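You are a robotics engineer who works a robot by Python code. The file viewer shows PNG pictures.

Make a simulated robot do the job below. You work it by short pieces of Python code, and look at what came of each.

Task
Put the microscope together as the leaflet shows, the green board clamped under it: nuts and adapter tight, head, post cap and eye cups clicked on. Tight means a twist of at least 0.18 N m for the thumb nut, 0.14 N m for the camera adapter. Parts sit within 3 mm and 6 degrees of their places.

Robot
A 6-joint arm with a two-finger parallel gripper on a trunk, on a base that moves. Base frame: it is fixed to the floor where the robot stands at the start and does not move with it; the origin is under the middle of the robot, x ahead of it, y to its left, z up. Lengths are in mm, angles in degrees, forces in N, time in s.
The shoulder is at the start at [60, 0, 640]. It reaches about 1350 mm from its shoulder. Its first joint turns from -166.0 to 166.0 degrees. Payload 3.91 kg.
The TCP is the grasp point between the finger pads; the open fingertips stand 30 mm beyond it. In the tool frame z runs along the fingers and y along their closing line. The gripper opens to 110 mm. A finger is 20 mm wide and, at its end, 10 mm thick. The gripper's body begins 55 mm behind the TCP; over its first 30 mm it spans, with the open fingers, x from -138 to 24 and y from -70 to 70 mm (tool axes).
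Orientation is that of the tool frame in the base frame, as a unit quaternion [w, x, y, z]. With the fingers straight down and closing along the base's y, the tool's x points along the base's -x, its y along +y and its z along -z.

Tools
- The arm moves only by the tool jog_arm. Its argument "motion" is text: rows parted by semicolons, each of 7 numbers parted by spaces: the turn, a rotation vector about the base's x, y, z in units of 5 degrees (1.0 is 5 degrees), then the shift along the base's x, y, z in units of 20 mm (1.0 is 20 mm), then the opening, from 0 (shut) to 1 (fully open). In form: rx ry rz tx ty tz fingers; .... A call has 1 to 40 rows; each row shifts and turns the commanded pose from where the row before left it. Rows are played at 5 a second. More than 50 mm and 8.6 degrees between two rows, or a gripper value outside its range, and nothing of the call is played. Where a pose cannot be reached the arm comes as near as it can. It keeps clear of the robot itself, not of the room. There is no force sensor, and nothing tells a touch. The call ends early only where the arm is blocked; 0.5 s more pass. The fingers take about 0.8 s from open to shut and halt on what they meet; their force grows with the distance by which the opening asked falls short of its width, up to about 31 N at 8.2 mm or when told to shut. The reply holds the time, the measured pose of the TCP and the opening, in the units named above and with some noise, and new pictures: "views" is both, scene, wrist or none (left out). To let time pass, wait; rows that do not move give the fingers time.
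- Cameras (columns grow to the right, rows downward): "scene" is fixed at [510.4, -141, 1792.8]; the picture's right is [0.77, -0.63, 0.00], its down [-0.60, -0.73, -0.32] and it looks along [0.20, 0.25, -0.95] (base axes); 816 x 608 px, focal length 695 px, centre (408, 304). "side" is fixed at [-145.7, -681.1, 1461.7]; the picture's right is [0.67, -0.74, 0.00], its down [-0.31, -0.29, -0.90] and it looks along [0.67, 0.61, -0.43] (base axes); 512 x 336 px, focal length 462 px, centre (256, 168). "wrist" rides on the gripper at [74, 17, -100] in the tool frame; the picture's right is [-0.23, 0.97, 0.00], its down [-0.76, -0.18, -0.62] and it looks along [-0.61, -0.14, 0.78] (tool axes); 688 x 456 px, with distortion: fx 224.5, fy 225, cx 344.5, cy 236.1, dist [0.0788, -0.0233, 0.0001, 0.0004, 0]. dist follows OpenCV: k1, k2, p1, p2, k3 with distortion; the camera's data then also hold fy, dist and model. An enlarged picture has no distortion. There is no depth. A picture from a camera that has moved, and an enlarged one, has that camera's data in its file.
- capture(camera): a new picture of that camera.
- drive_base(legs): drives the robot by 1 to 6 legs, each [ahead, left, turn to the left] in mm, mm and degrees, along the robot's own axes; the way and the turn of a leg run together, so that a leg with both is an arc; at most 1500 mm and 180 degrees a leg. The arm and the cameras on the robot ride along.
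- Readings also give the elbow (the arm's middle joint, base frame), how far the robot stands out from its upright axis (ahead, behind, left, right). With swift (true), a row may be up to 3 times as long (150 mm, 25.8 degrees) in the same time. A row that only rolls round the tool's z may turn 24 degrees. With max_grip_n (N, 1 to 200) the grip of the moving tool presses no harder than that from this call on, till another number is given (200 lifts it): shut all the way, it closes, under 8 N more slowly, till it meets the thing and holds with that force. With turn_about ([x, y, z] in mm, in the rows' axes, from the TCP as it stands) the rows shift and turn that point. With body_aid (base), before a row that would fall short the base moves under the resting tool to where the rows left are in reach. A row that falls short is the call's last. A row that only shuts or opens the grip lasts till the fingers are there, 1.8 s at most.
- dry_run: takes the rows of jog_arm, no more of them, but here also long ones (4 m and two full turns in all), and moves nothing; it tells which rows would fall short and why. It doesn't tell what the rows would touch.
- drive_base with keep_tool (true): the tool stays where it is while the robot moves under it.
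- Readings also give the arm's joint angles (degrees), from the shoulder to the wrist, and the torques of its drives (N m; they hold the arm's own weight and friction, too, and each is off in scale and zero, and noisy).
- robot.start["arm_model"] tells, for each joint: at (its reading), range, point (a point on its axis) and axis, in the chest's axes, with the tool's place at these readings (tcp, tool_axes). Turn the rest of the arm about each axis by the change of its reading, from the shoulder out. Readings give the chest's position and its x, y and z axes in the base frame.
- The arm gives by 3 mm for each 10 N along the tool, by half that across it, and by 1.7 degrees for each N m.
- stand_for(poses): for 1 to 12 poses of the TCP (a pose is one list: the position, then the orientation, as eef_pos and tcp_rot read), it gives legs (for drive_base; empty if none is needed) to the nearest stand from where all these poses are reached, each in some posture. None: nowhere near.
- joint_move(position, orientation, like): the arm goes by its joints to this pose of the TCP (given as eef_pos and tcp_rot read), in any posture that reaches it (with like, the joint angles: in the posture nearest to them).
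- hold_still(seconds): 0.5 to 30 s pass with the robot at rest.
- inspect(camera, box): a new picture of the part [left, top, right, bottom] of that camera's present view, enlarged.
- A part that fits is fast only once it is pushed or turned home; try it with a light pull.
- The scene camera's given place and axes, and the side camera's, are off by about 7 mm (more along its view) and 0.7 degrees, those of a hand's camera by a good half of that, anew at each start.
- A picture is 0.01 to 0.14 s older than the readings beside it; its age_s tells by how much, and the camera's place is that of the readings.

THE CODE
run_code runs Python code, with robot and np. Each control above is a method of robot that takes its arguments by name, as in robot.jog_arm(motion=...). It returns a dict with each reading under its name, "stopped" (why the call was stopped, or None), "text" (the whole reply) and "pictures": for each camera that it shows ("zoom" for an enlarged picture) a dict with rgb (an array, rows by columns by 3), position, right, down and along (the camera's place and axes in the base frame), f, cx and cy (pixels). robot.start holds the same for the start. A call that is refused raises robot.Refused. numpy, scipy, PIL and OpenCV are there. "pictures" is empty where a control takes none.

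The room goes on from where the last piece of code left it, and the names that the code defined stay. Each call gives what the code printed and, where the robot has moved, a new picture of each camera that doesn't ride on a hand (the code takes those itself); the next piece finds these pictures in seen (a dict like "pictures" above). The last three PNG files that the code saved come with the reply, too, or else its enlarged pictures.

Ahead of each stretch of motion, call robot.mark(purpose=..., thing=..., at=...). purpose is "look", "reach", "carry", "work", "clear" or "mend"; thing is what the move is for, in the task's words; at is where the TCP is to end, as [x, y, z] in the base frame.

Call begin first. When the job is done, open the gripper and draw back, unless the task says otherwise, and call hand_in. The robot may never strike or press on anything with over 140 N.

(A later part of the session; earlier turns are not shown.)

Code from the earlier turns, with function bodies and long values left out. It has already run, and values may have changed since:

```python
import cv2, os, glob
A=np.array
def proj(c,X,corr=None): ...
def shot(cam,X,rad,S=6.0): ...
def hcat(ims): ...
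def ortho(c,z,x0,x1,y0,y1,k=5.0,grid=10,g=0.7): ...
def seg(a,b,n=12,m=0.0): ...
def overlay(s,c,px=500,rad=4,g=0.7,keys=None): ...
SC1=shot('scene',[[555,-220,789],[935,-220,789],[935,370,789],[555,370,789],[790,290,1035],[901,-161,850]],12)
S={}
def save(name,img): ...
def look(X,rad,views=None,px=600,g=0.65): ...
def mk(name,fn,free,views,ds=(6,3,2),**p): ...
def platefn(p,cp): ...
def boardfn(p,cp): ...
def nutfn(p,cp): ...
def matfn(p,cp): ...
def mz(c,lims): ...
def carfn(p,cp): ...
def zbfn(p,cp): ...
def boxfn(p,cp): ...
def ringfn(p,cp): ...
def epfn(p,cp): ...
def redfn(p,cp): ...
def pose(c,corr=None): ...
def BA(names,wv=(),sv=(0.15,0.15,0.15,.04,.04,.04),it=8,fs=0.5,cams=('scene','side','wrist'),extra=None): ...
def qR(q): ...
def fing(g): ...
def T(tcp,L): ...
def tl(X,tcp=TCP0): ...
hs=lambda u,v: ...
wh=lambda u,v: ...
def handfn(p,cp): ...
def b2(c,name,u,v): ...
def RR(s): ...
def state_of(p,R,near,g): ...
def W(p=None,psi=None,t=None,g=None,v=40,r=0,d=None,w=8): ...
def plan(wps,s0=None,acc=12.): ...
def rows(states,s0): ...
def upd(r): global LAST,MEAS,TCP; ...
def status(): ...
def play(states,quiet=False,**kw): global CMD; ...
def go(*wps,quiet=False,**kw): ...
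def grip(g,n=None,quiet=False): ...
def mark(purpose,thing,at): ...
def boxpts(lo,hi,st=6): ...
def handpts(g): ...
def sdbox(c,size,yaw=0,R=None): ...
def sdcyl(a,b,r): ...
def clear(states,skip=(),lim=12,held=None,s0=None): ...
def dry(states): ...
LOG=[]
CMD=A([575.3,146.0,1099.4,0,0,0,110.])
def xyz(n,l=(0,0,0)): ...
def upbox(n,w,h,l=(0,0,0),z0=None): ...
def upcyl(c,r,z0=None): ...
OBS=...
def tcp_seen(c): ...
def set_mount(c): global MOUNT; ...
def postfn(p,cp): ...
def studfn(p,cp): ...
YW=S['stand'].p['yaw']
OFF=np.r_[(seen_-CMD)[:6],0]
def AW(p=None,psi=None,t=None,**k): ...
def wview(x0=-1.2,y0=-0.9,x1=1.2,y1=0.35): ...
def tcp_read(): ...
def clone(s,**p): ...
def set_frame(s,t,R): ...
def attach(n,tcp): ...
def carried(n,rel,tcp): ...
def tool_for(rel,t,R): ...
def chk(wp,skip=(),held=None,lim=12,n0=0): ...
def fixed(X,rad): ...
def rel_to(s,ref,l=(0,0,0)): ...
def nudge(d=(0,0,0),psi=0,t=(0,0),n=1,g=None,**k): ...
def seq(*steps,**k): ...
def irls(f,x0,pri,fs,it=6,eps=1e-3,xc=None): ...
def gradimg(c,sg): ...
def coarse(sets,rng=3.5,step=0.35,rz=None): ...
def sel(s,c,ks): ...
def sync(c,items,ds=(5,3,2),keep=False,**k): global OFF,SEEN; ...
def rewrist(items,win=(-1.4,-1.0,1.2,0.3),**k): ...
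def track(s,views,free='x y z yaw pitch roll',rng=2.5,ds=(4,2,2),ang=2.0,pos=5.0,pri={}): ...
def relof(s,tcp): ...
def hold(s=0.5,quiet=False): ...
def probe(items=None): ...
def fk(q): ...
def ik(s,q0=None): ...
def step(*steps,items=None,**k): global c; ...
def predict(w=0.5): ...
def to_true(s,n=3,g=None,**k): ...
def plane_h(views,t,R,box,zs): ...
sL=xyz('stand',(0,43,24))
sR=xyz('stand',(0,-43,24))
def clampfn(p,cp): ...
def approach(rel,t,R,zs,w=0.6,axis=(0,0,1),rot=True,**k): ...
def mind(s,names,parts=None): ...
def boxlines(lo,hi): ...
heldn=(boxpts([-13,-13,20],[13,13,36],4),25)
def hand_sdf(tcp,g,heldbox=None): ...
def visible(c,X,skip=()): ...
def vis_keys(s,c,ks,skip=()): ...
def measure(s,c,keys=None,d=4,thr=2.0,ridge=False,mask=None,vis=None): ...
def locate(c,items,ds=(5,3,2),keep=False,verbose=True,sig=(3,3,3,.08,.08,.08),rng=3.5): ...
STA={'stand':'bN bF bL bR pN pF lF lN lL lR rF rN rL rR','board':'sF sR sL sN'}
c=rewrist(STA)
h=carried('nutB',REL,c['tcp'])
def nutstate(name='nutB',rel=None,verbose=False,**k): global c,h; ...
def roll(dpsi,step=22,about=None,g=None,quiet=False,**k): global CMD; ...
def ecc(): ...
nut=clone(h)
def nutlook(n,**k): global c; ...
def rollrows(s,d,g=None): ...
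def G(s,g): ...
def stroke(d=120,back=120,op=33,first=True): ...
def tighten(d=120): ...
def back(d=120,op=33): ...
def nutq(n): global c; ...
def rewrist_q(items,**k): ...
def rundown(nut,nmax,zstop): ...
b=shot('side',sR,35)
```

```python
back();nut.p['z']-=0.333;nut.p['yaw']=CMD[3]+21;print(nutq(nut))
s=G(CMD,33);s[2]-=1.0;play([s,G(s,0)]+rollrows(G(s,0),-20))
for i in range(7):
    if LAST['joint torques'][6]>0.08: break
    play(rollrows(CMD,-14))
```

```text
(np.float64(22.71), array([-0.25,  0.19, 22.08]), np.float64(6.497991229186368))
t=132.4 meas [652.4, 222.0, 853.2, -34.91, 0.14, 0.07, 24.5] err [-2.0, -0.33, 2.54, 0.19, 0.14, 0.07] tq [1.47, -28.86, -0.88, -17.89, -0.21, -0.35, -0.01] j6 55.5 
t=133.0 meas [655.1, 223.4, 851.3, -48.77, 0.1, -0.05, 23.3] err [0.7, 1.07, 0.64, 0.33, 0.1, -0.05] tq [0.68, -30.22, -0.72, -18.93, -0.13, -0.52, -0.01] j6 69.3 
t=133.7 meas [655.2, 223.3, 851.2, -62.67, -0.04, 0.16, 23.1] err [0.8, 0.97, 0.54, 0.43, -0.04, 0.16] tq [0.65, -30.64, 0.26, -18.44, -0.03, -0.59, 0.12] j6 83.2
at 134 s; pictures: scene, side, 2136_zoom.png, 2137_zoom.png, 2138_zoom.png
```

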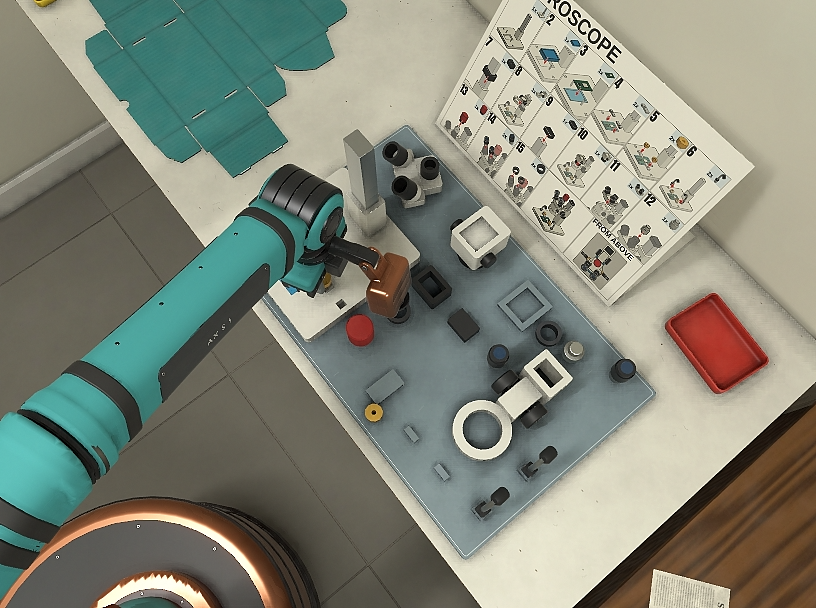

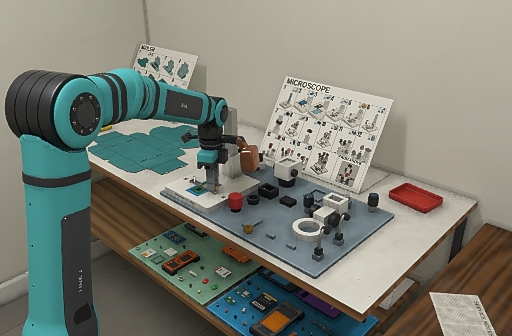

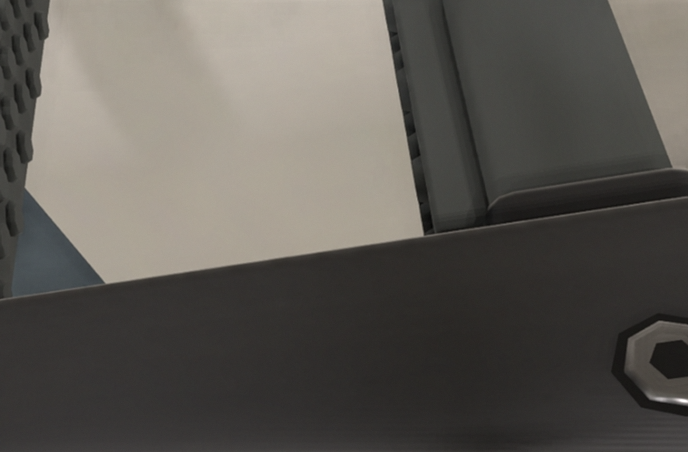

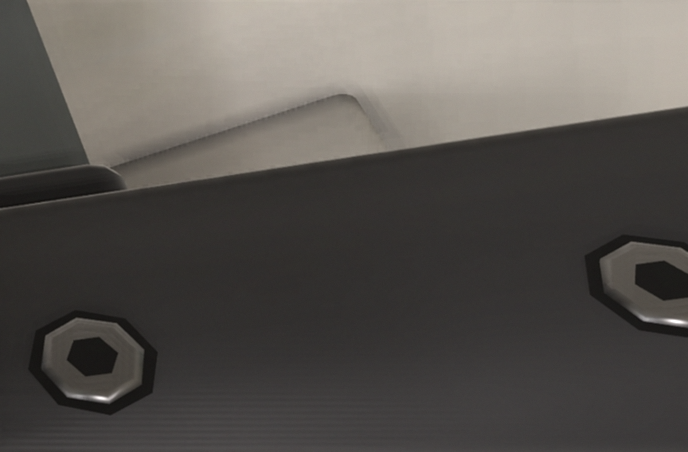

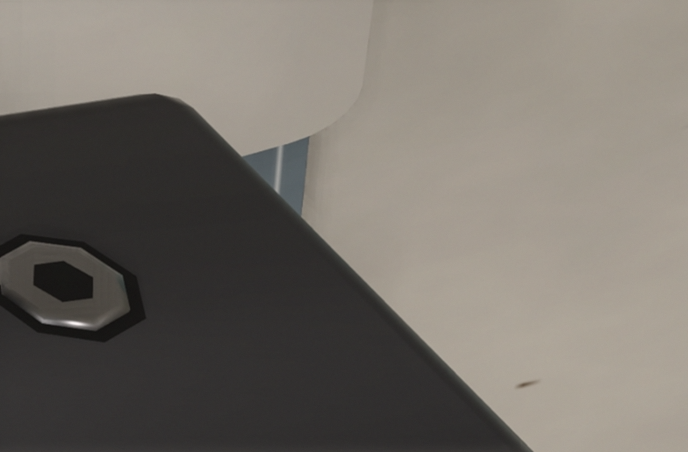

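```python
base6=np.mean([l[4][6] for l in LOG[:60]]);print('baseline',base6.round(3),np.std([l[4][6] for l in LOG[:60]]).round(3))
def twist(n=3):
    v=[LAST['joint torques'][6]]
    for i in range(n): hold(0.5,True);v.append(LAST['joint torques'][6])
    print('twist %.2f'%(np.mean(v)-base6),v);return np.mean(v)-base6
twist()
nut.p['yaw']=CMD[3]+21;nut.p['z']-=0.12;print(nutq(nut))
clR=clone(S['cl2'],x=sR[0],y=sR[1],z=814.65,yaw=YW+90,pitch=0,roll=0)
def clampcheck(cl):
    V=vis_keys(cl,c,'oF oN oL oR',('clL','clR'));track(cl,[(c,'oF oN oL oR')],'x y yaw',rng=0,ds=(8,4,2),ang=4);print('   clamp',rel_to(cl,S['stand']))
clampcheck(clR)
save('a.png',hcat([overlay(nut,c,600,12),overlay(clR,c,600,8)]))
```

```text
baseline -0.102 0.072
twist 0.12 [0.12, -0.11, 0.02, 0.03]
(np.float64(22.97), array([-0.05,  0.21, 20.74]), np.float64(8.169811126229447))
x=655.30(0.10) y=220.87(0.03) yaw=89.71(0.32) | wrist:21/0.34
   clamp [  0.37 -43.69   6.64  90.71   0.     0.  ]
at 135 s; pictures: scene, side, a.png
```

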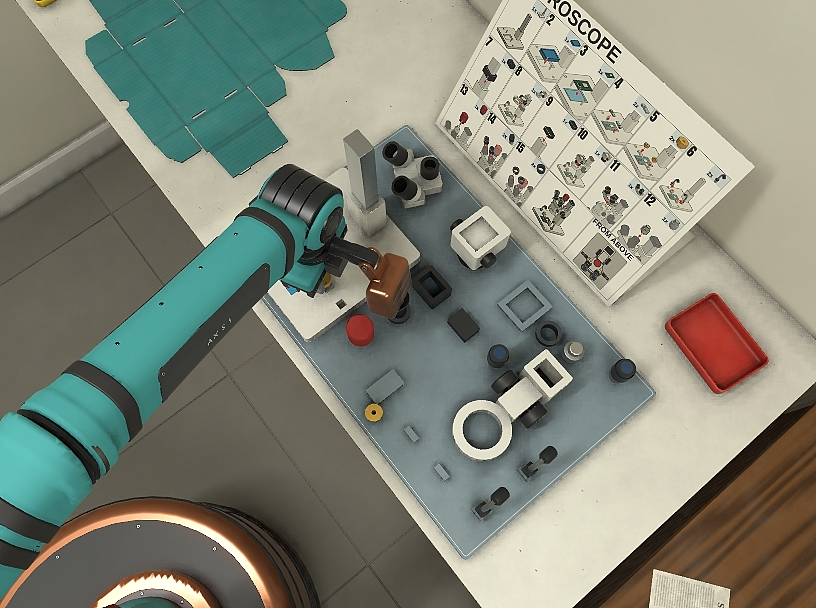

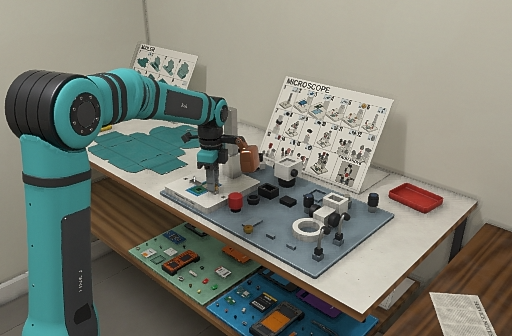

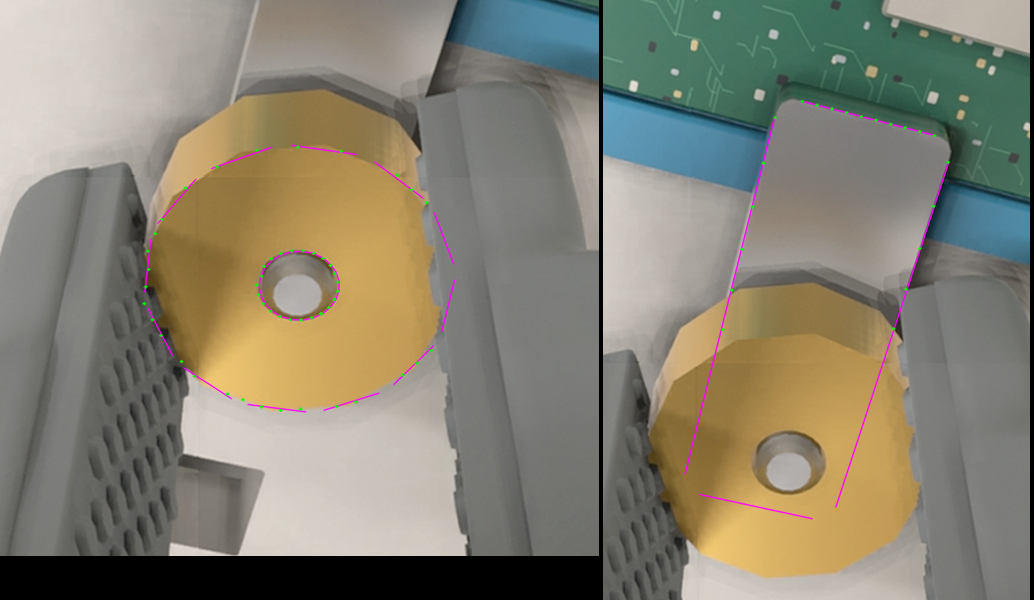

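```python
def polyyaw(n,view,N=12):
    best=[];y0=n.p['yaw']
    gx,gy=gradimg(view,1.0)
    for dy in np.arange(-180/N,180/N,0.5):
        n.p['yaw']=y0+dy;sc=0
        for k,P3 in n.curves(view).items():
            if k[0]!='e':continue
            P3=seg(P3[0],P3[-1],10);uv=proj(view,P3);t=uv[-1]-uv[0];nn=A([-t[1],t[0]])/np.linalg.norm(t);U=(uv-0.5).astype(np.float32)[None]
            v=cv2.remap(gx,U[...,0],U[...,1],1)*nn[0]+cv2.remap(gy,U[...,0],U[...,1],1)*nn[1];sc+=np.tanh(np.sqrt((v**2).mean(-1))/10).sum()
        best.append((sc,dy))
    n.p['yaw']=y0+max(best)[1]
def nutq(n):
    global c
    c=rewrist_q(STA);import io,contextlib
    with contextlib.redirect_stdout(io.StringIO()):
        track(n,[(c,'h')],'x y',rng=0,ds=(5,3));polyyaw(n,c);track(n,[(c,None)],'x y z yaw',rng=0,ds=(3,2),ang=3,pri=dict(x=.1,y=.1))
    return rel_to(n,S['stand'])[:4],'lag behind hand mod 30: %.1f'%((n.p['yaw']-SEEN[3]-15)%30)
nut.p['z']=830.6;print(nutq(nut),SEEN[3]);i0=overlay(nut,c,500,6)
play(rollrows(CMD,-15));nut.p['yaw']-=8;print(nutq(nut),SEEN[3]);clampcheck(clR)
save('a.png',hcat([i0,overlay(nut,c,500,6)]))
```

```text
(array([ -0.07, -43.21,  22.57, -24.55]), 'lag behind hand mod 30: 22.4') -62.97033928800114
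t=135.9 meas [655.4, 223.2, 851.2, -77.34, -0.02, 0.16, 23.0] err [1.0, 0.87, 0.54, 0.76, -0.02, 0.16] tq [1.56, -29.45, -0.65, -18.33, 0.12, -0.36, 0.29] j6 97.9 
(array([ -0.03, -43.16,  22.56, -37.25]), 'lag behind hand mod 30: 24.1') -77.36527864268035
x=655.33(0.05) y=220.95(0.03) yaw=89.78(0.19) | wrist:22/0.12
   clamp [  0.39 -43.62   6.64  90.78   0.     0.  ]
at 136 s; pictures: scene, side, a.png
```

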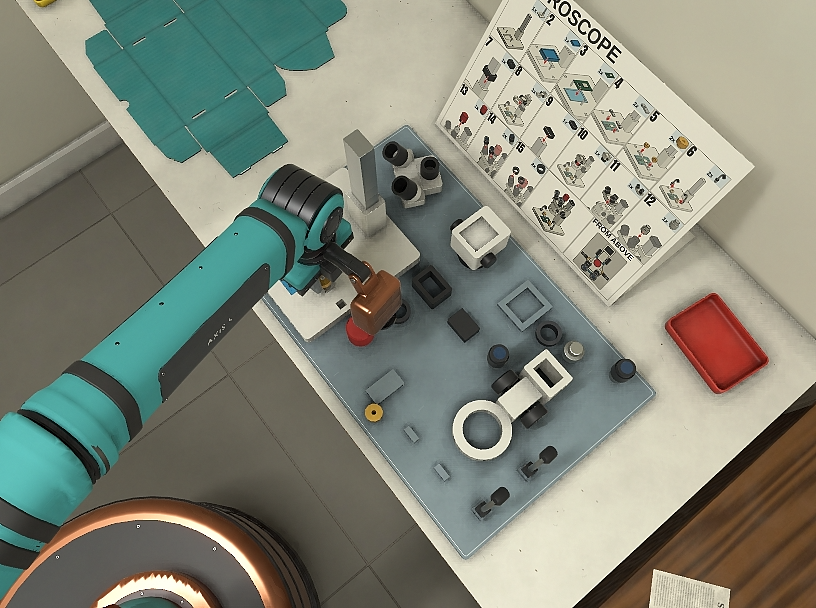

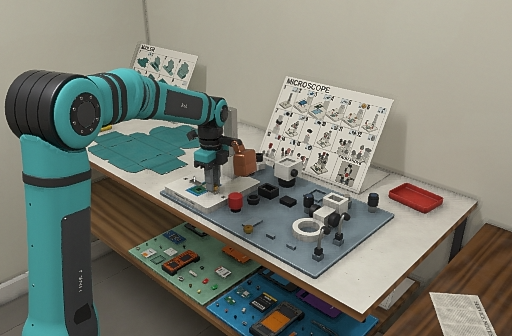

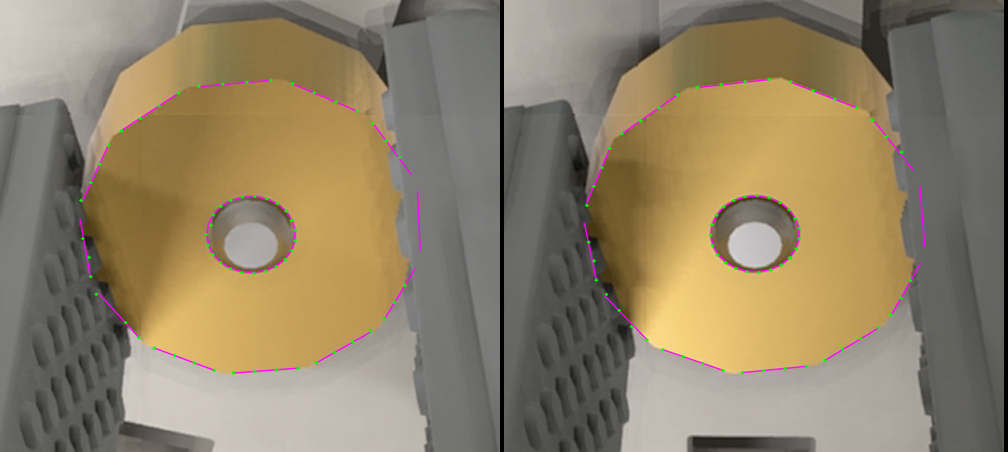

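```python
tw=twist(2)
if tw>0.26:
    mark('clear','thumb nut',CMD[:3]);grip(36);print(nutq(nut));clampcheck(clR)
save('a.png',overlay(nut,c,400,12))
```

```text
twist 0.29 [0.29, 0.18, 0.1]
t=137.5 meas [655.5, 221.9, 849.2, -77.82, 0.05, 0.25, 35.9] err [1.1, -0.43, -1.46, 0.28, 0.05, 0.25] tq [0.37, -32.01, -0.4, -19.07, -0.04, -0.37, -0.05] j6 98.3 
(array([ -0.04, -43.18,  22.55, -37.86]), 'lag behind hand mod 30: 23.9')
x=655.30(0.09) y=220.95(0.03) yaw=89.72(0.28) | wrist:20/0.08
   clamp [  0.36 -43.62   6.64  90.72   0.     0.  ]
at 138 s; pictures: scene, side, a.png
```

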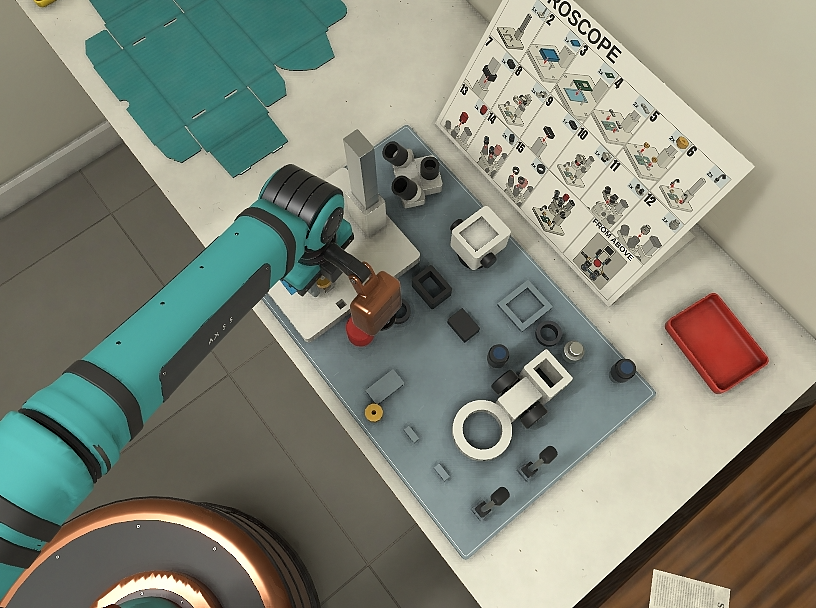

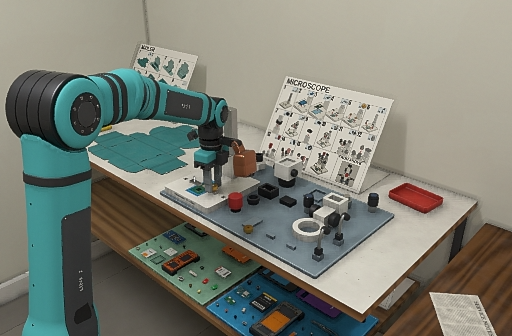

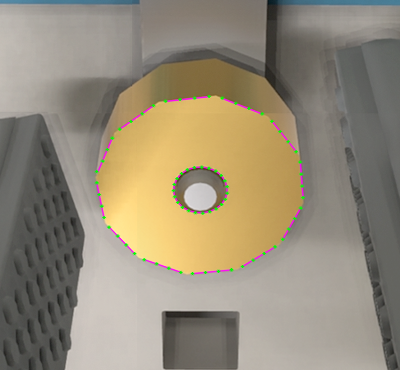

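```python
nutR=nut;OBS['nutR']=upcyl(xyz('stand',(0,-43,22.6)),13,814)
OFF[:]=[-0.6,-1.2,0.7,0,0,0,0]
p=xyz('nutA');PSI=45
wp=[W(d=[0,0,42],r=20,v=25),AW([p[0]+4,p[1]+16,880],PSI,(0,0),g=38,r=30),AW([p[0],p[1],848],r=12),AW([p[0],p[1],824],v=12)]
chk(wp,n0=1);mark('reach','thumb nut',[p[0],p[1],824]);go(*wp)
c=wview(-1.4,-1.0,1.3,0.3);save('a.png',cv2.resize(c['rgb'],None,fx=.35,fy=.35,interpolation=cv2.INTER_AREA))
sync(c,{'nutA':None,'car':'ro ri','stand':'bR bN'});print(relof(S['nutA'],c['tcp'])[0])
```

```text
clearance: fing-nutA 6.0@[590, 20, 830, 45], fing-mat 6.1@[590, 20, 824, 45], fing-blk1 11.0@[590, 20, 824, 45]
21 rows
t=142.3 meas [590.1, 21.5, 823.0, 45.18, -0.21, -0.09, 37.1] err [-0.1, -0.08, -0.3, 0.18, -0.21, -0.09] tq [0.59, -22.76, -0.67, -19.6, 0.05, -0.53, -0.14] j6 -42.8 
view k [ 0.84 -0.11 -1.46  0.    0.02 -0.02] sd [0.08 0.1  0.1 ] nutA:72/0.20 car:110/0.32
seen [590.29  20.1  823.92  45.19  -0.2   -0.04  37.1 ] seen-meas [ 0.19 -1.4   0.92  0.02  0.01  0.05] seen-cmd [ 0.09 -1.49  0.62  0.19 -0.2  -0.04]
[ 0.24639466  0.75256187 19.91684739]
at 142 s; pictures: scene, side, a.png
```

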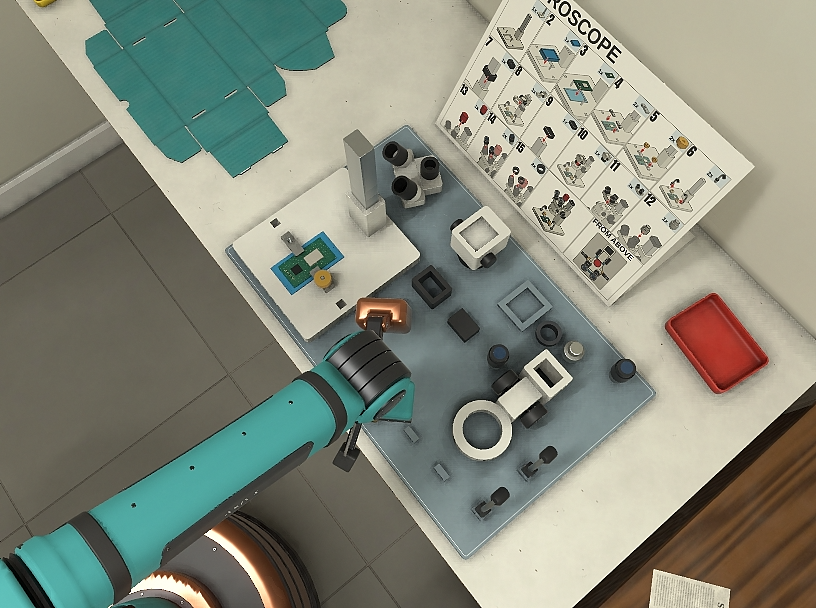

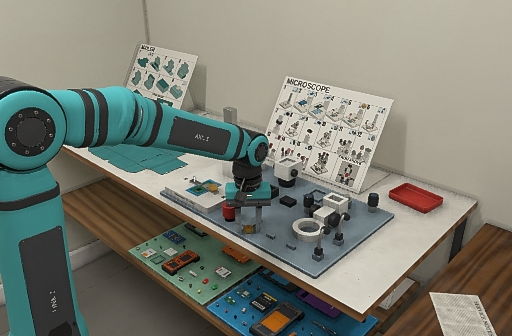

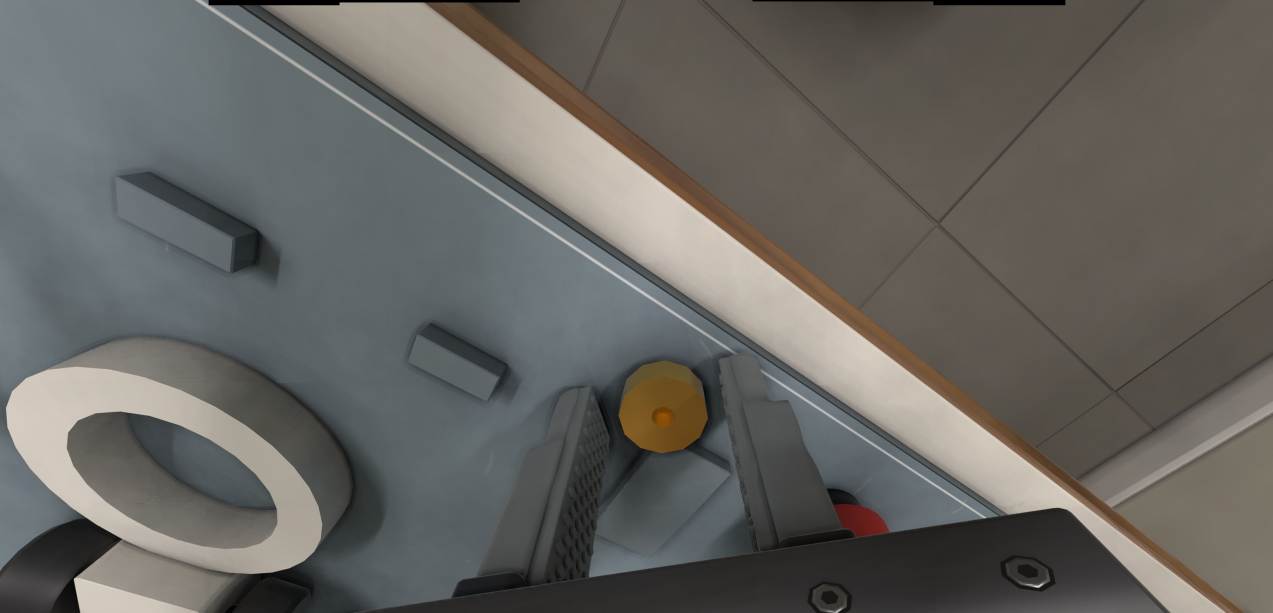

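```python
REL=relof(S['nutA'],c['tcp']);REL[0][1]=0;grip(0)
OFF[:]=[0.3,0.7,0.3,0.1,0,0,0]
PSI=155;g2=A([0,0,0,PSI,0,0,0.]);g2[:3]=sL+[0,0,19]-RR(g2)@REL[0]
wp=[W(d=[0,0,66],r=30,v=25),AW([g2[0]-12,g2[1]-20,897],PSI-4,(0,0),r=25),AW(g2[:3]+[0,0,12],PSI,r=8,v=20),AW(g2[:3],v=8)]
chk(wp,('nutA',),heldn,n0=1);dry(plan(wp))
mark('carry','thumb nut',g2);go(*wp);del OBS['nutA']
HELD=([0,0,28],[26,26,16]);r_=nutstate('nutA',rng=1.5,pri=dict(z=.3))
save('a.png',cv2.resize(c['rgb'],None,fx=.4,fy=.4,interpolation=cv2.INTER_AREA))
```

```text
t=142.8 meas [590.1, 19.6, 823.9, 45.18, -0.21, -0.09, 24.8] err [-0.1, -1.98, 0.6, 0.18, -0.21, -0.09] tq [0.92, -22.55, 0.03, -19.66, 0.05, -0.57, -0.06] j6 -42.8 
clearance: held-studL 2.0@[656, 308, 871, 155], fing-studL 11.9@[656, 308, 871, 155]
19 rows
every row is in reach
t=147.2 meas [657.3, 306.4, 870.7, 154.93, 0.09, -0.14, 24.7] err [1.37, -0.56, 0.07, 0.03, 0.09, -0.14] tq [1.14, -35.08, -0.58, -19.45, 0.31, -0.43, -0.11] j6 -127.5 
seen [656.48 306.79 870.94 154.88   0.02  -0.13  24.7 ] seen-meas [-0.82  0.39  0.24 -0.05 -0.07  0.  ] seen-cmd [ 0.55 -0.18  0.31 -0.02  0.02 -0.13]
x=656.68(0.07) y=306.78(0.06) z=850.81(0.15) yaw=109.62(0.52) | wrist:72/0.20
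   nut [  0.23  42.22  42.8  110.62   0.06   0.07] in hand [ 0.14 -0.04 20.13]
at 147 s; pictures: scene, side, a.png
```

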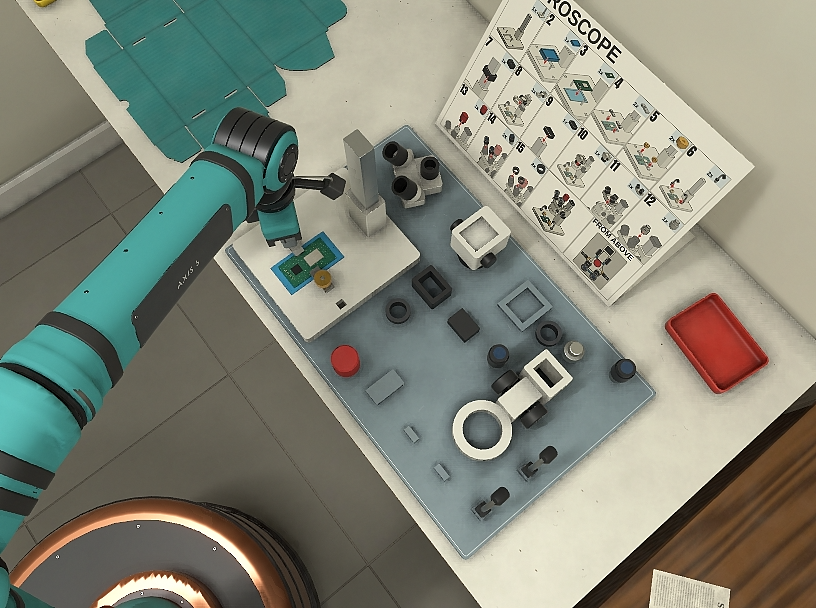

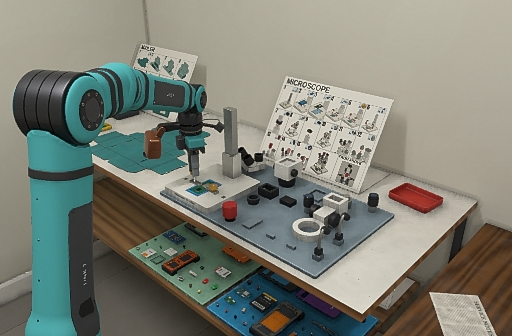

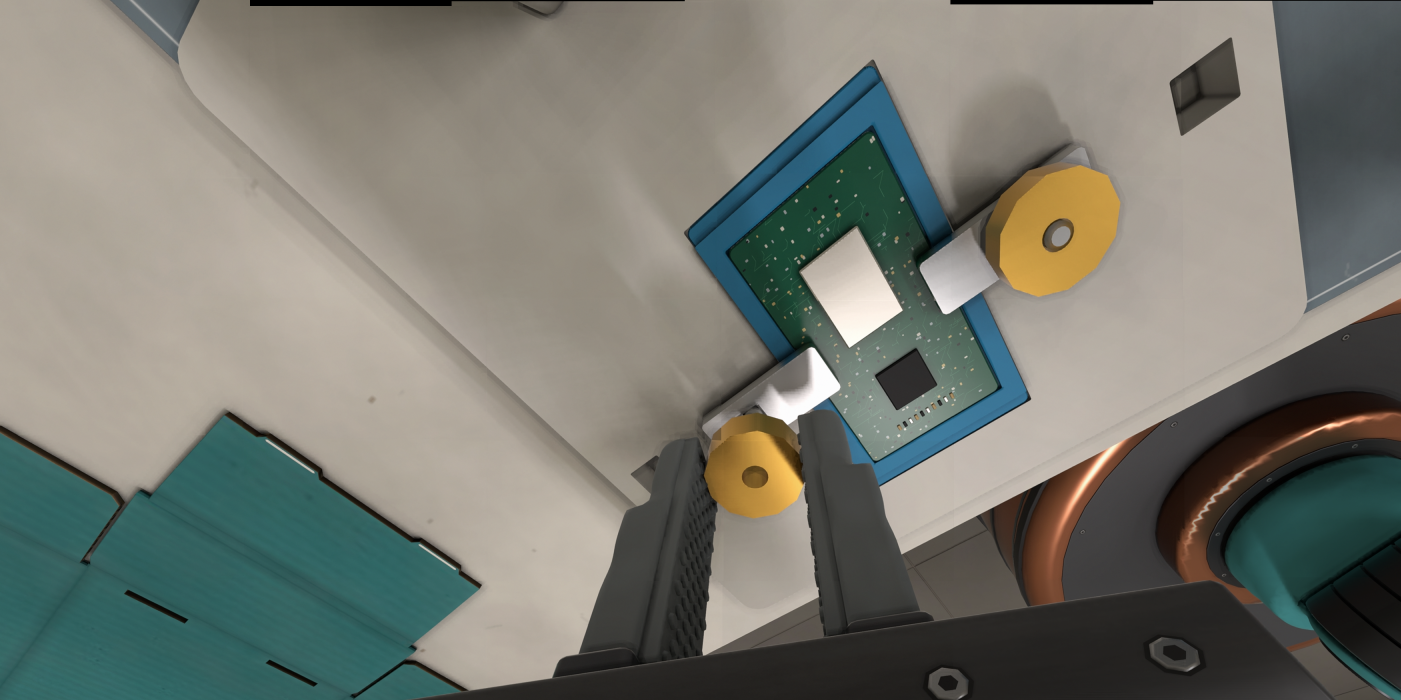

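```python
SC3=shot('scene',[[555,-220,789],[935,-220,789],[935,370,789],[555,370,789],[790,290,1035],[901,-161,850]],12)
SD3=shot('side',[[555,-220,789],[935,-220,789],[935,370,789],[555,370,789],[790,290,1035]],12)
d=cv2.absdiff(cv2.GaussianBlur(SC1['rgb'],(0,0),2)[:SC3['rgb'].shape[0],:SC3['rgb'].shape[1]],cv2.GaussianBlur(SC3['rgb'],(0,0),2)[:SC1['rgb'].shape[0],:SC1['rgb'].shape[1]]) if abs(SC1['cx']-SC3['cx'])<0.5 else None
v1=ortho(SC1,800,550,940,-230,380,k=1.6,grid=0);v3=ortho(SC3,800,550,940,-230,380,k=1.6,grid=0)
save('a.png',hcat([v1,v3]));save('b.png',SD3['rgb'])
# lowest fingertip height on the logged leg
print([ (l[0],l[2][:4].round(1).tolist()) for l in LOG[-4:]])
```

```text
[(137.5, [655.5, 221.9, 849.2, -77.8]), (142.3, [590.1, 21.5, 823.0, 45.2]), (142.8, [590.1, 19.6, 823.9, 45.2]), (147.2, [657.3, 306.4, 870.7, 154.9])]
at 147 s; pictures: a.png, b.png
```

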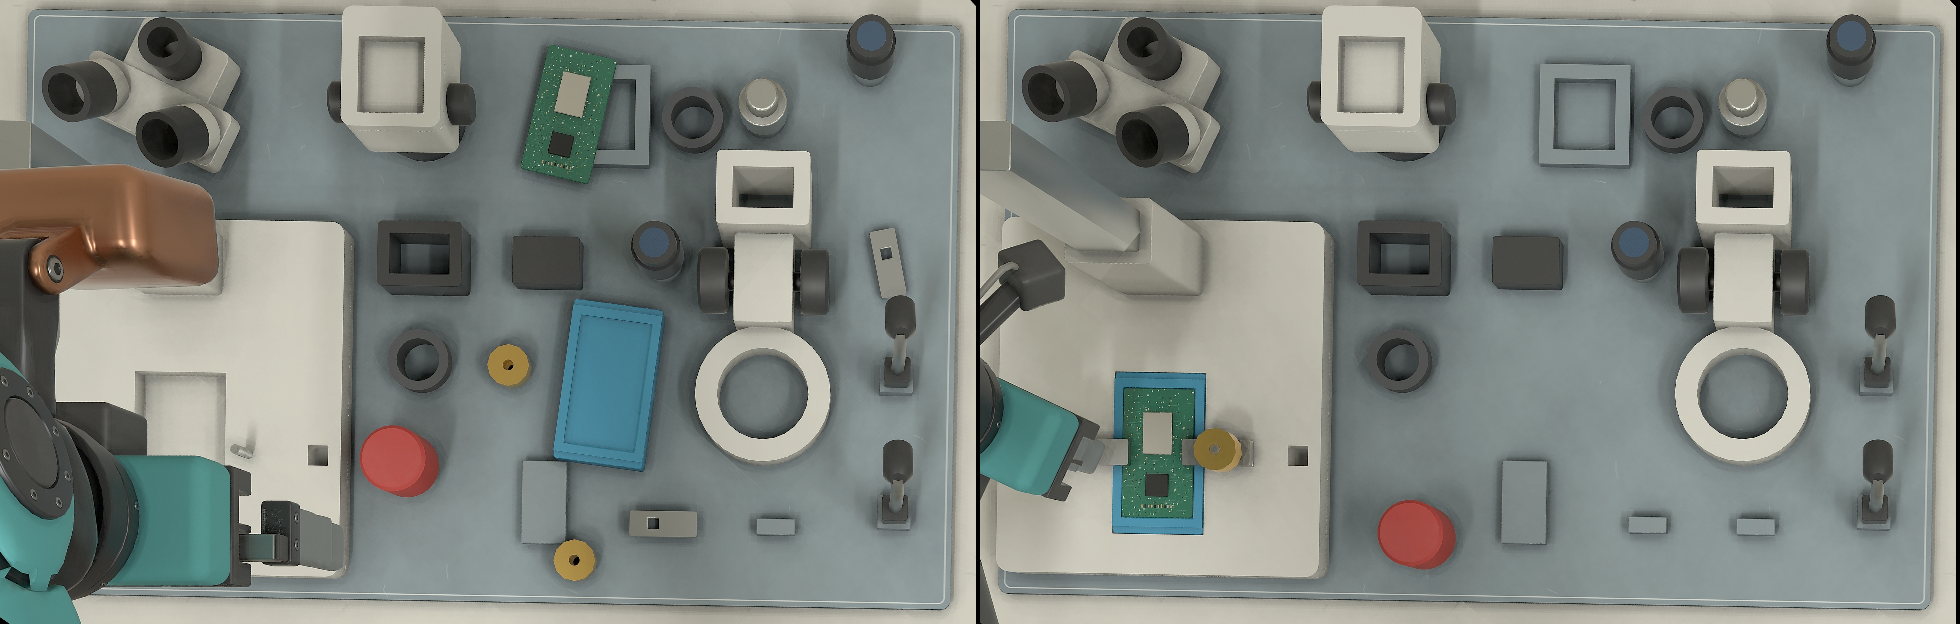

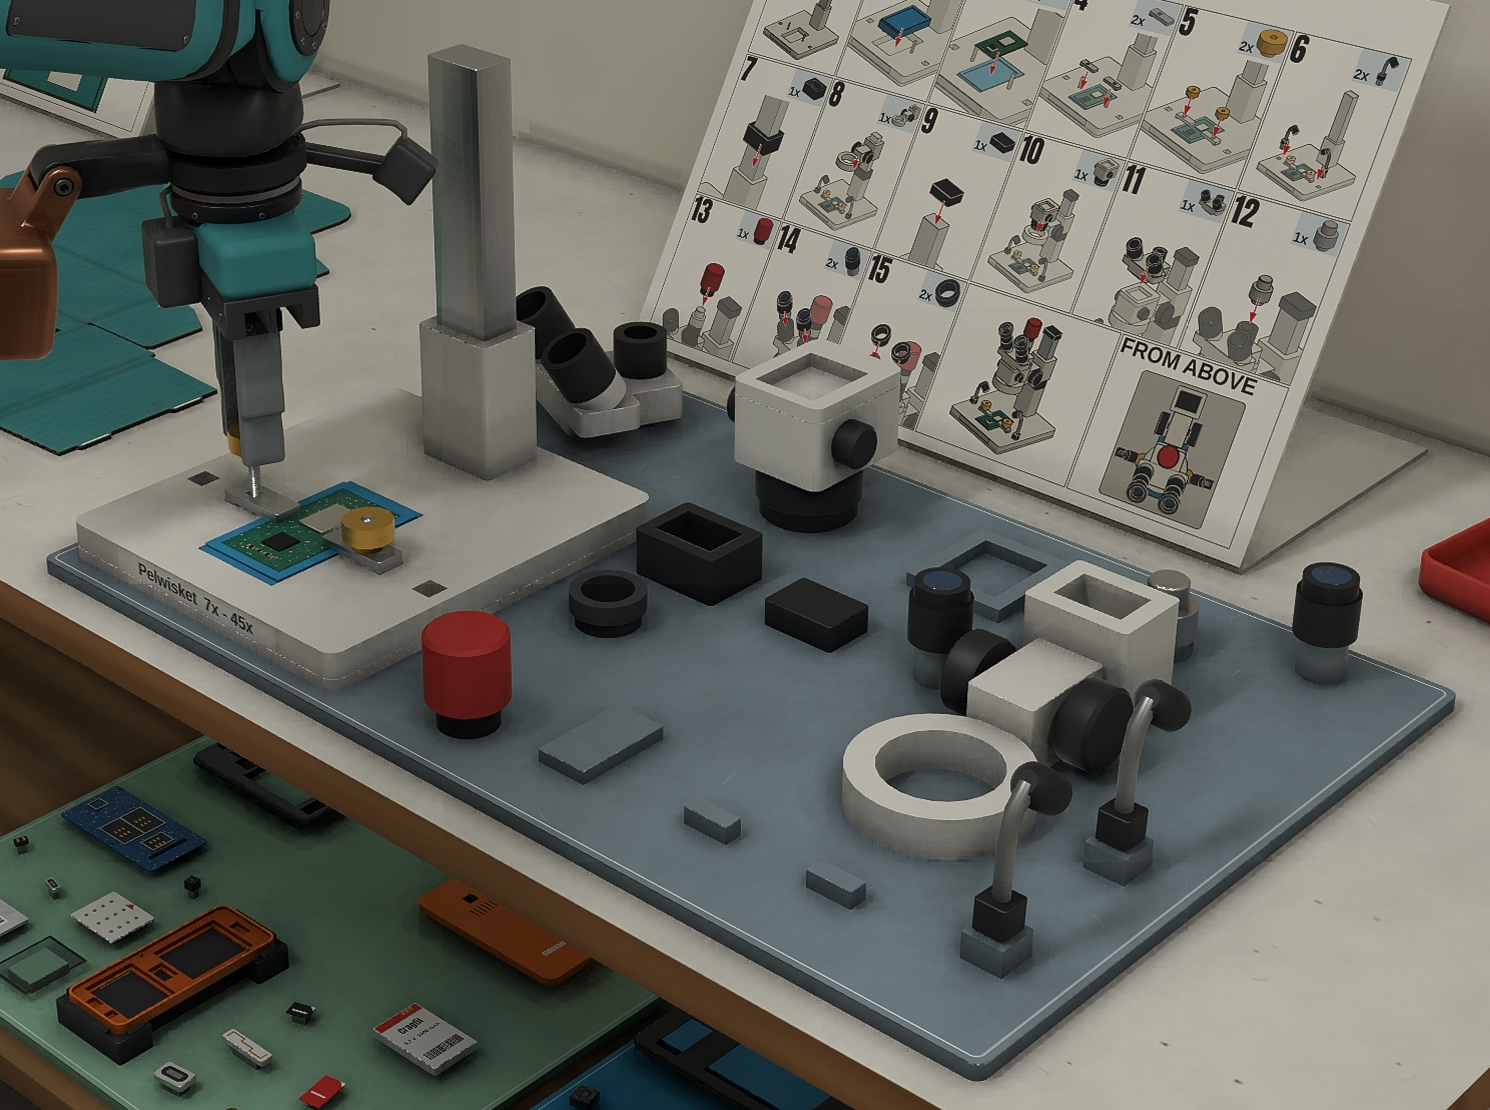

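```python
S['red0']=S['red'];S['red']=clone(S['red'],x=602,y=103);track(S['red'],[(SC3,'t m s0 s1'),(SD3,None)],'x y z',rng=6);OBS['red']=upcyl(xyz('red'),20)
print(xyz('red')-xyz('red0'))
REL=relof(h,c['tcp']);MEAN=A([0.3,0.0,0.5])
approach(REL,sL,np.eye(3),[17.2,16,14.5,12.5,10],rot=False,w=0.6)
r_=nutstate('nutA',pri=dict(z=.3))
save('a.png',look(sL,25,[c],300))
```

```text
x=603.76(0.05) y=102.14(0.06) z=835.97(0.11) | scene:64/0.12 side:96/0.13
[-45.05220211 -22.85939558   0.01713841]
t=148.5 meas [655.1, 307.3, 863.4, 154.82, -0.02, -0.11, 24.7] err [-0.71, -0.38, 1.65, -0.08, -0.02, -0.11] tq [0.18, -35.33, -0.21, -19.92, 0.29, -0.46, -0.13] j6 -127.4 
seen [655.85 307.14 863.32 154.86  -0.01  -0.09  24.7 ] seen-meas [ 0.75 -0.16 -0.08  0.04  0.02  0.03] seen-cmd [ 0.03 -0.54  1.57 -0.04 -0.01 -0.09]
x=656.04(0.08) y=307.10(0.06) z=843.23(0.15) yaw=109.60(0.55) | wrist:71/0.24
   nut [ -0.41  42.54  35.22 110.61   0.07   0.12] in hand [ 0.16 -0.04 20.09]
at 148 s; pictures: scene, side, a.png
```

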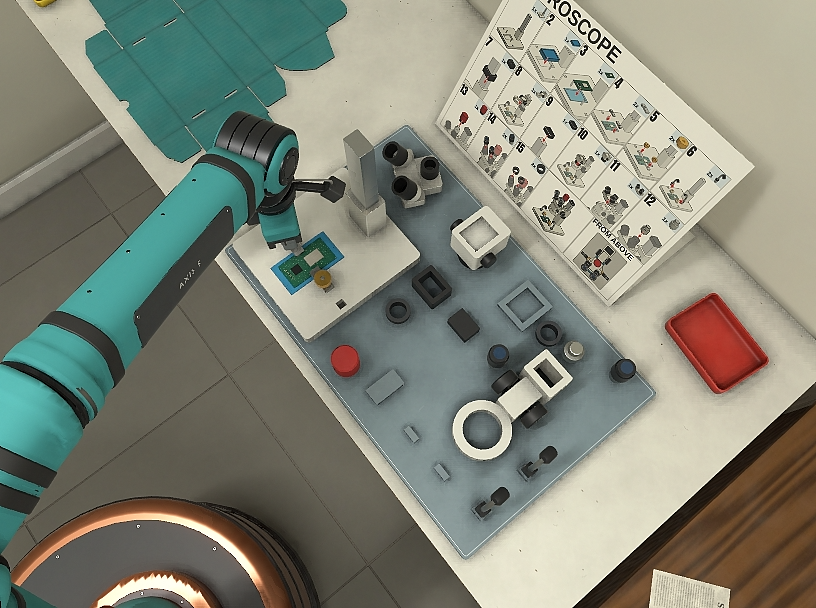

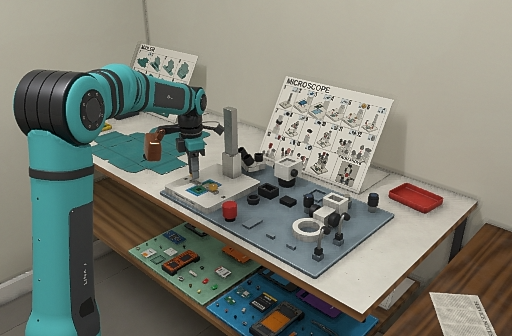

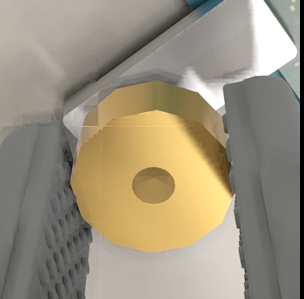

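```python
print(CMD, sL)
mark('carry','thumb nut',[sL[0],sL[1],853.5])
seq((0.2,0.25,-4),(0.05,0.1,-3.5),(0,0,-2.7))
r_=nutstate('nutA')
save('a.png',overlay(h,c,700,14))
```

```text
[655.81251991 307.67807521 861.75266823 154.9          0.           0.           0.        ] [656.45731356 307.5599302  832.00881903]
t=149.3 meas [656.3, 307.5, 854.5, 154.82, 0.06, -0.25, 24.7] err [0.23, -0.52, 2.95, -0.08, 0.06, -0.25] tq [-1.36, -31.37, -0.69, -17.71, 0.81, -0.26, 0.01] j6 -127.4 
seen [656.13 307.58 854.73 154.86   0.03  -0.17  24.7 ] seen-meas [-0.17  0.08  0.23  0.04 -0.04  0.08] seen-cmd [ 0.06 -0.44  3.18 -0.04  0.03 -0.17]
x=656.42(0.09) y=307.48(0.07) z=834.63(0.18) yaw=109.55(0.55) | wrist:70/0.27
   nut [ -0.03  42.92  26.62 110.56   0.07   0.03] in hand [ 0.26  0.01 20.1 ]
at 149 s; pictures: scene, side, a.png
```

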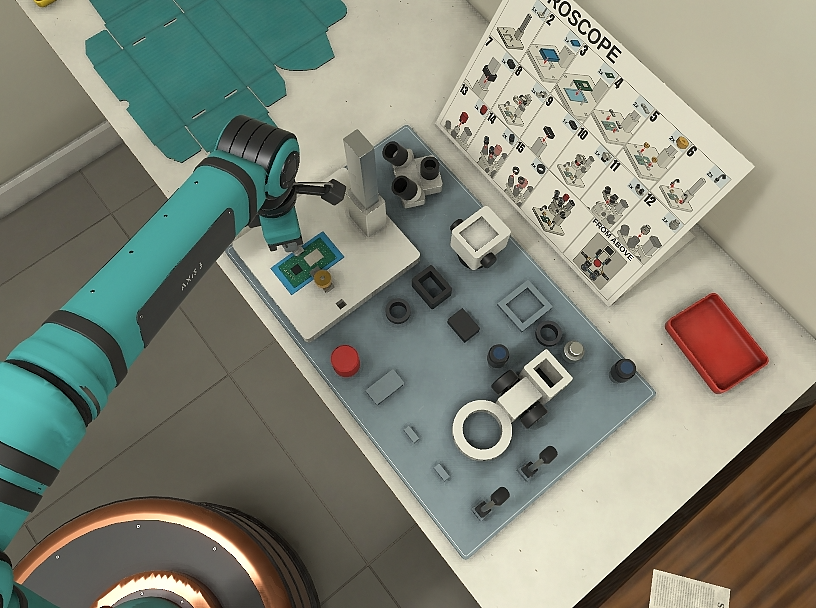

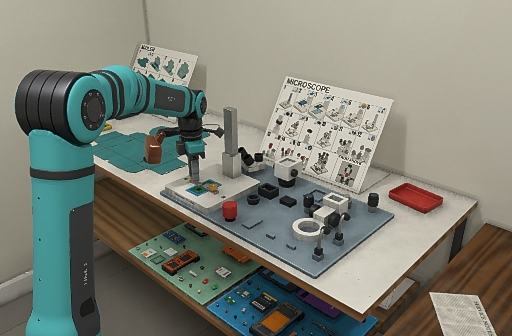

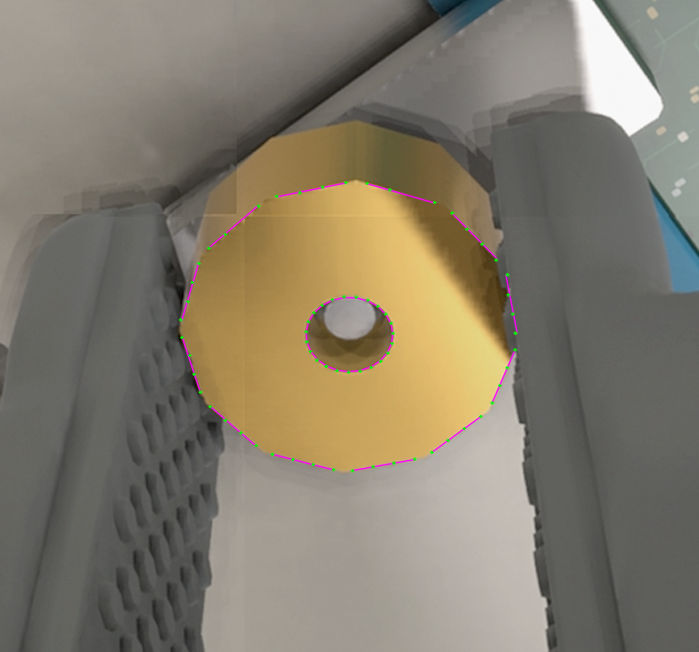

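```python
for psi in [8,12,15,18,25,35,150,155,160,165,170,175,180,185]:
    s=CMD.copy();s[3]=psi;s[6]=33;print(psi,mind(s,['post','postblock','head','nutR']))
print(LAST['joint angles'])
```

```text
8 (np.float64(-0.2960229904382974), 'copper', 'post')
12 (np.float64(7.01521851858168), 'copper', 'post')
15 (np.float64(11.558423150075551), 'copper', 'post')
18 (np.float64(16.350224172538404), 'copper', 'post')
25 (np.float64(25.2843420922514), 'copper', 'postblock')
35 (np.float64(38.40555706725912), 'copper', 'postblock')
150 (np.float64(19.621294910616385), 'cam', 'post')
155 (np.float64(14.985435926019452), 'cam', 'post')
160 (np.float64(11.038204616184316), 'cam', 'post')
165 (np.float64(7.809641794782127), 'cam', 'post')
170 (np.float64(5.457100064953398), 'cam', 'post')
175 (np.float64(6.560650541421876), 'cam', 'post')
180 (np.float64(6.851738132043888), 'cam', 'post')
185 (np.float64(6.205189442749095), 'cam', 'post')
[-27.4, 9.2, 0.0, 102.1, -0.1, 68.4, -127.4]
at 149 s; pictures: none, as the robot has not moved
```

```python
mark('work','thumb nut',[sL[0],sL[1],851.5])
nutL=clone(h)
def rundown(nut,nmax,zstop):
    global HELD
    for i in range(nmax):
        tighten();tq=LAST['joint torques'][6];gap=MEAS[6];ep=(MEAS-CMD)[3]
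        if tq>0.17 or gap>25.6: print('resistance',tq,gap,ep);return
        back();HELD=None;nut.p['z']-=0.333;nut.p['yaw']=CMD[3]+15;r,lag=nutq(nut)
        print('stroke',i,'tq',tq,'gap',gap,'lag %.2f'%ep,r,lag,'hand',(SEEN[:3]-sL).round(2))
        if r[2]<zstop: return
rundown(nutL,2,23.1)
save('a.png',overlay(nutL,c,700,14))
```

```text
stroke 0 tq -0.13 gap 24.7 lag 0.38 [ -0.03  42.95  26.26 171.04] lag behind hand mod 30: 29.8 hand [-0.03  0.47 19.63]
stroke 1 tq -0.17 gap 23.5 lag 0.27 [ -0.05  42.95  25.92 177.82] lag behind hand mod 30: 6.7 hand [ 0.21  0.3  19.58]
at 158 s; pictures: scene, side, a.png
```

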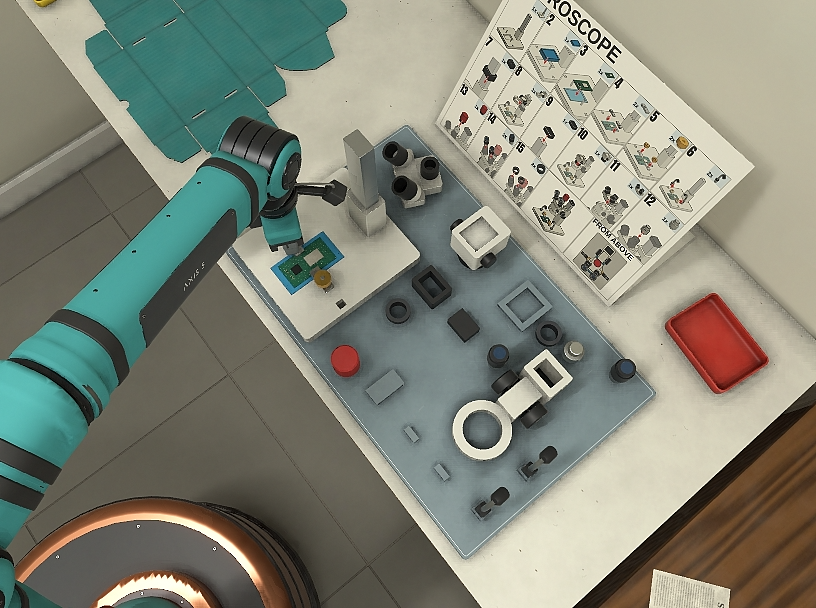

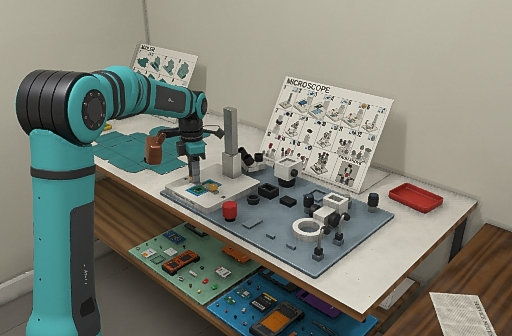

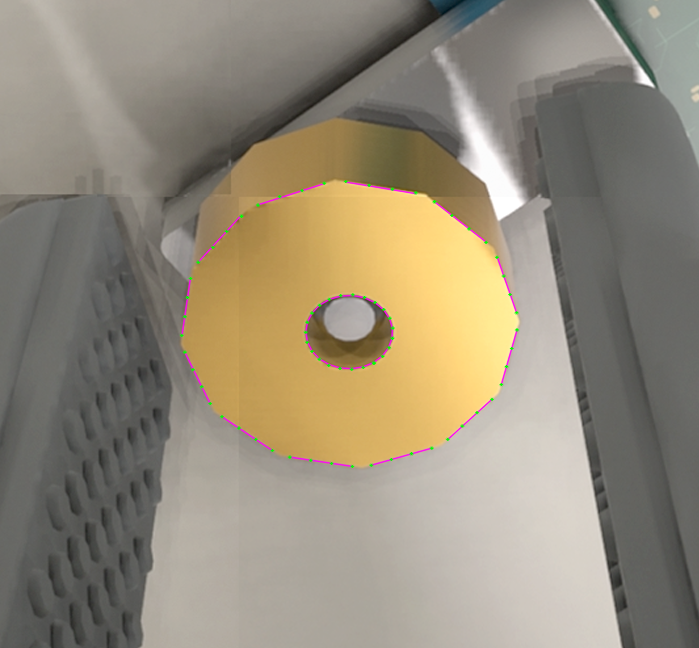

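```python
rundown(nutL,9,23.1)
clampcheck(clone(S['cl1p']))
save('a.png',overlay(nutL,c,700,24))
```

```text
stroke 0 tq -0.06 gap 24.3 lag 0.01 [ -0.05  42.95  25.6  177.07] lag behind hand mod 30: 6.0 hand [-0.24  0.01 19.89]
stroke 1 tq -0.14 gap 24.7 lag 0.12 [ -0.04  42.95  25.27 177.23] lag behind hand mod 30: 6.0 hand [-0.79 -0.7  20.24]
stroke 2 tq -0.27 gap 22.9 lag -0.21 [ -0.04  42.97  24.94 177.09] lag behind hand mod 30: 5.7 hand [-0.5   0.78 19.96]
stroke 3 tq -0.14 gap 24.5 lag 0.01 [ -0.04  42.96  24.61 176.73] lag behind hand mod 30: 5.5 hand [-0.84  0.81 20.34]
stroke 4 tq -0.17 gap 24.5 lag 0.01 [ -0.05  42.99  24.26 176.64] lag behind hand mod 30: 5.4 hand [-0.35 -0.79 19.9 ]
stroke 5 tq -0.09 gap 23.3 lag 0.01 [ -0.05  43.    23.92 177.64] lag behind hand mod 30: 6.6 hand [-0.66  0.9  19.12]
stroke 6 tq -0.09 gap 24.4 lag -0.24 [ -0.04  43.    23.58 176.68] lag behind hand mod 30: 5.5 hand [-0.04  0.69 19.26]
stroke 7 tq -0.14 gap 24.5 lag 0.01 [ -0.04  43.01  23.26 177.07] lag behind hand mod 30: 5.7 hand [-0.16  0.31 20.02]
stroke 8 tq -0.23 gap 23.3 lag 0.01 [ -0.04  43.03  22.91 177.11] lag behind hand mod 30: 5.9 hand [ 0.03  0.15 19.36]
x=655.89(0.07) y=308.04(0.03) yaw=-90.92(0.22) | wrist:17/0.11
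   clamp [ -0.57  43.47   6.66 -89.92   0.58  -0.02]
at 201 s; pictures: scene, side, a.png
```

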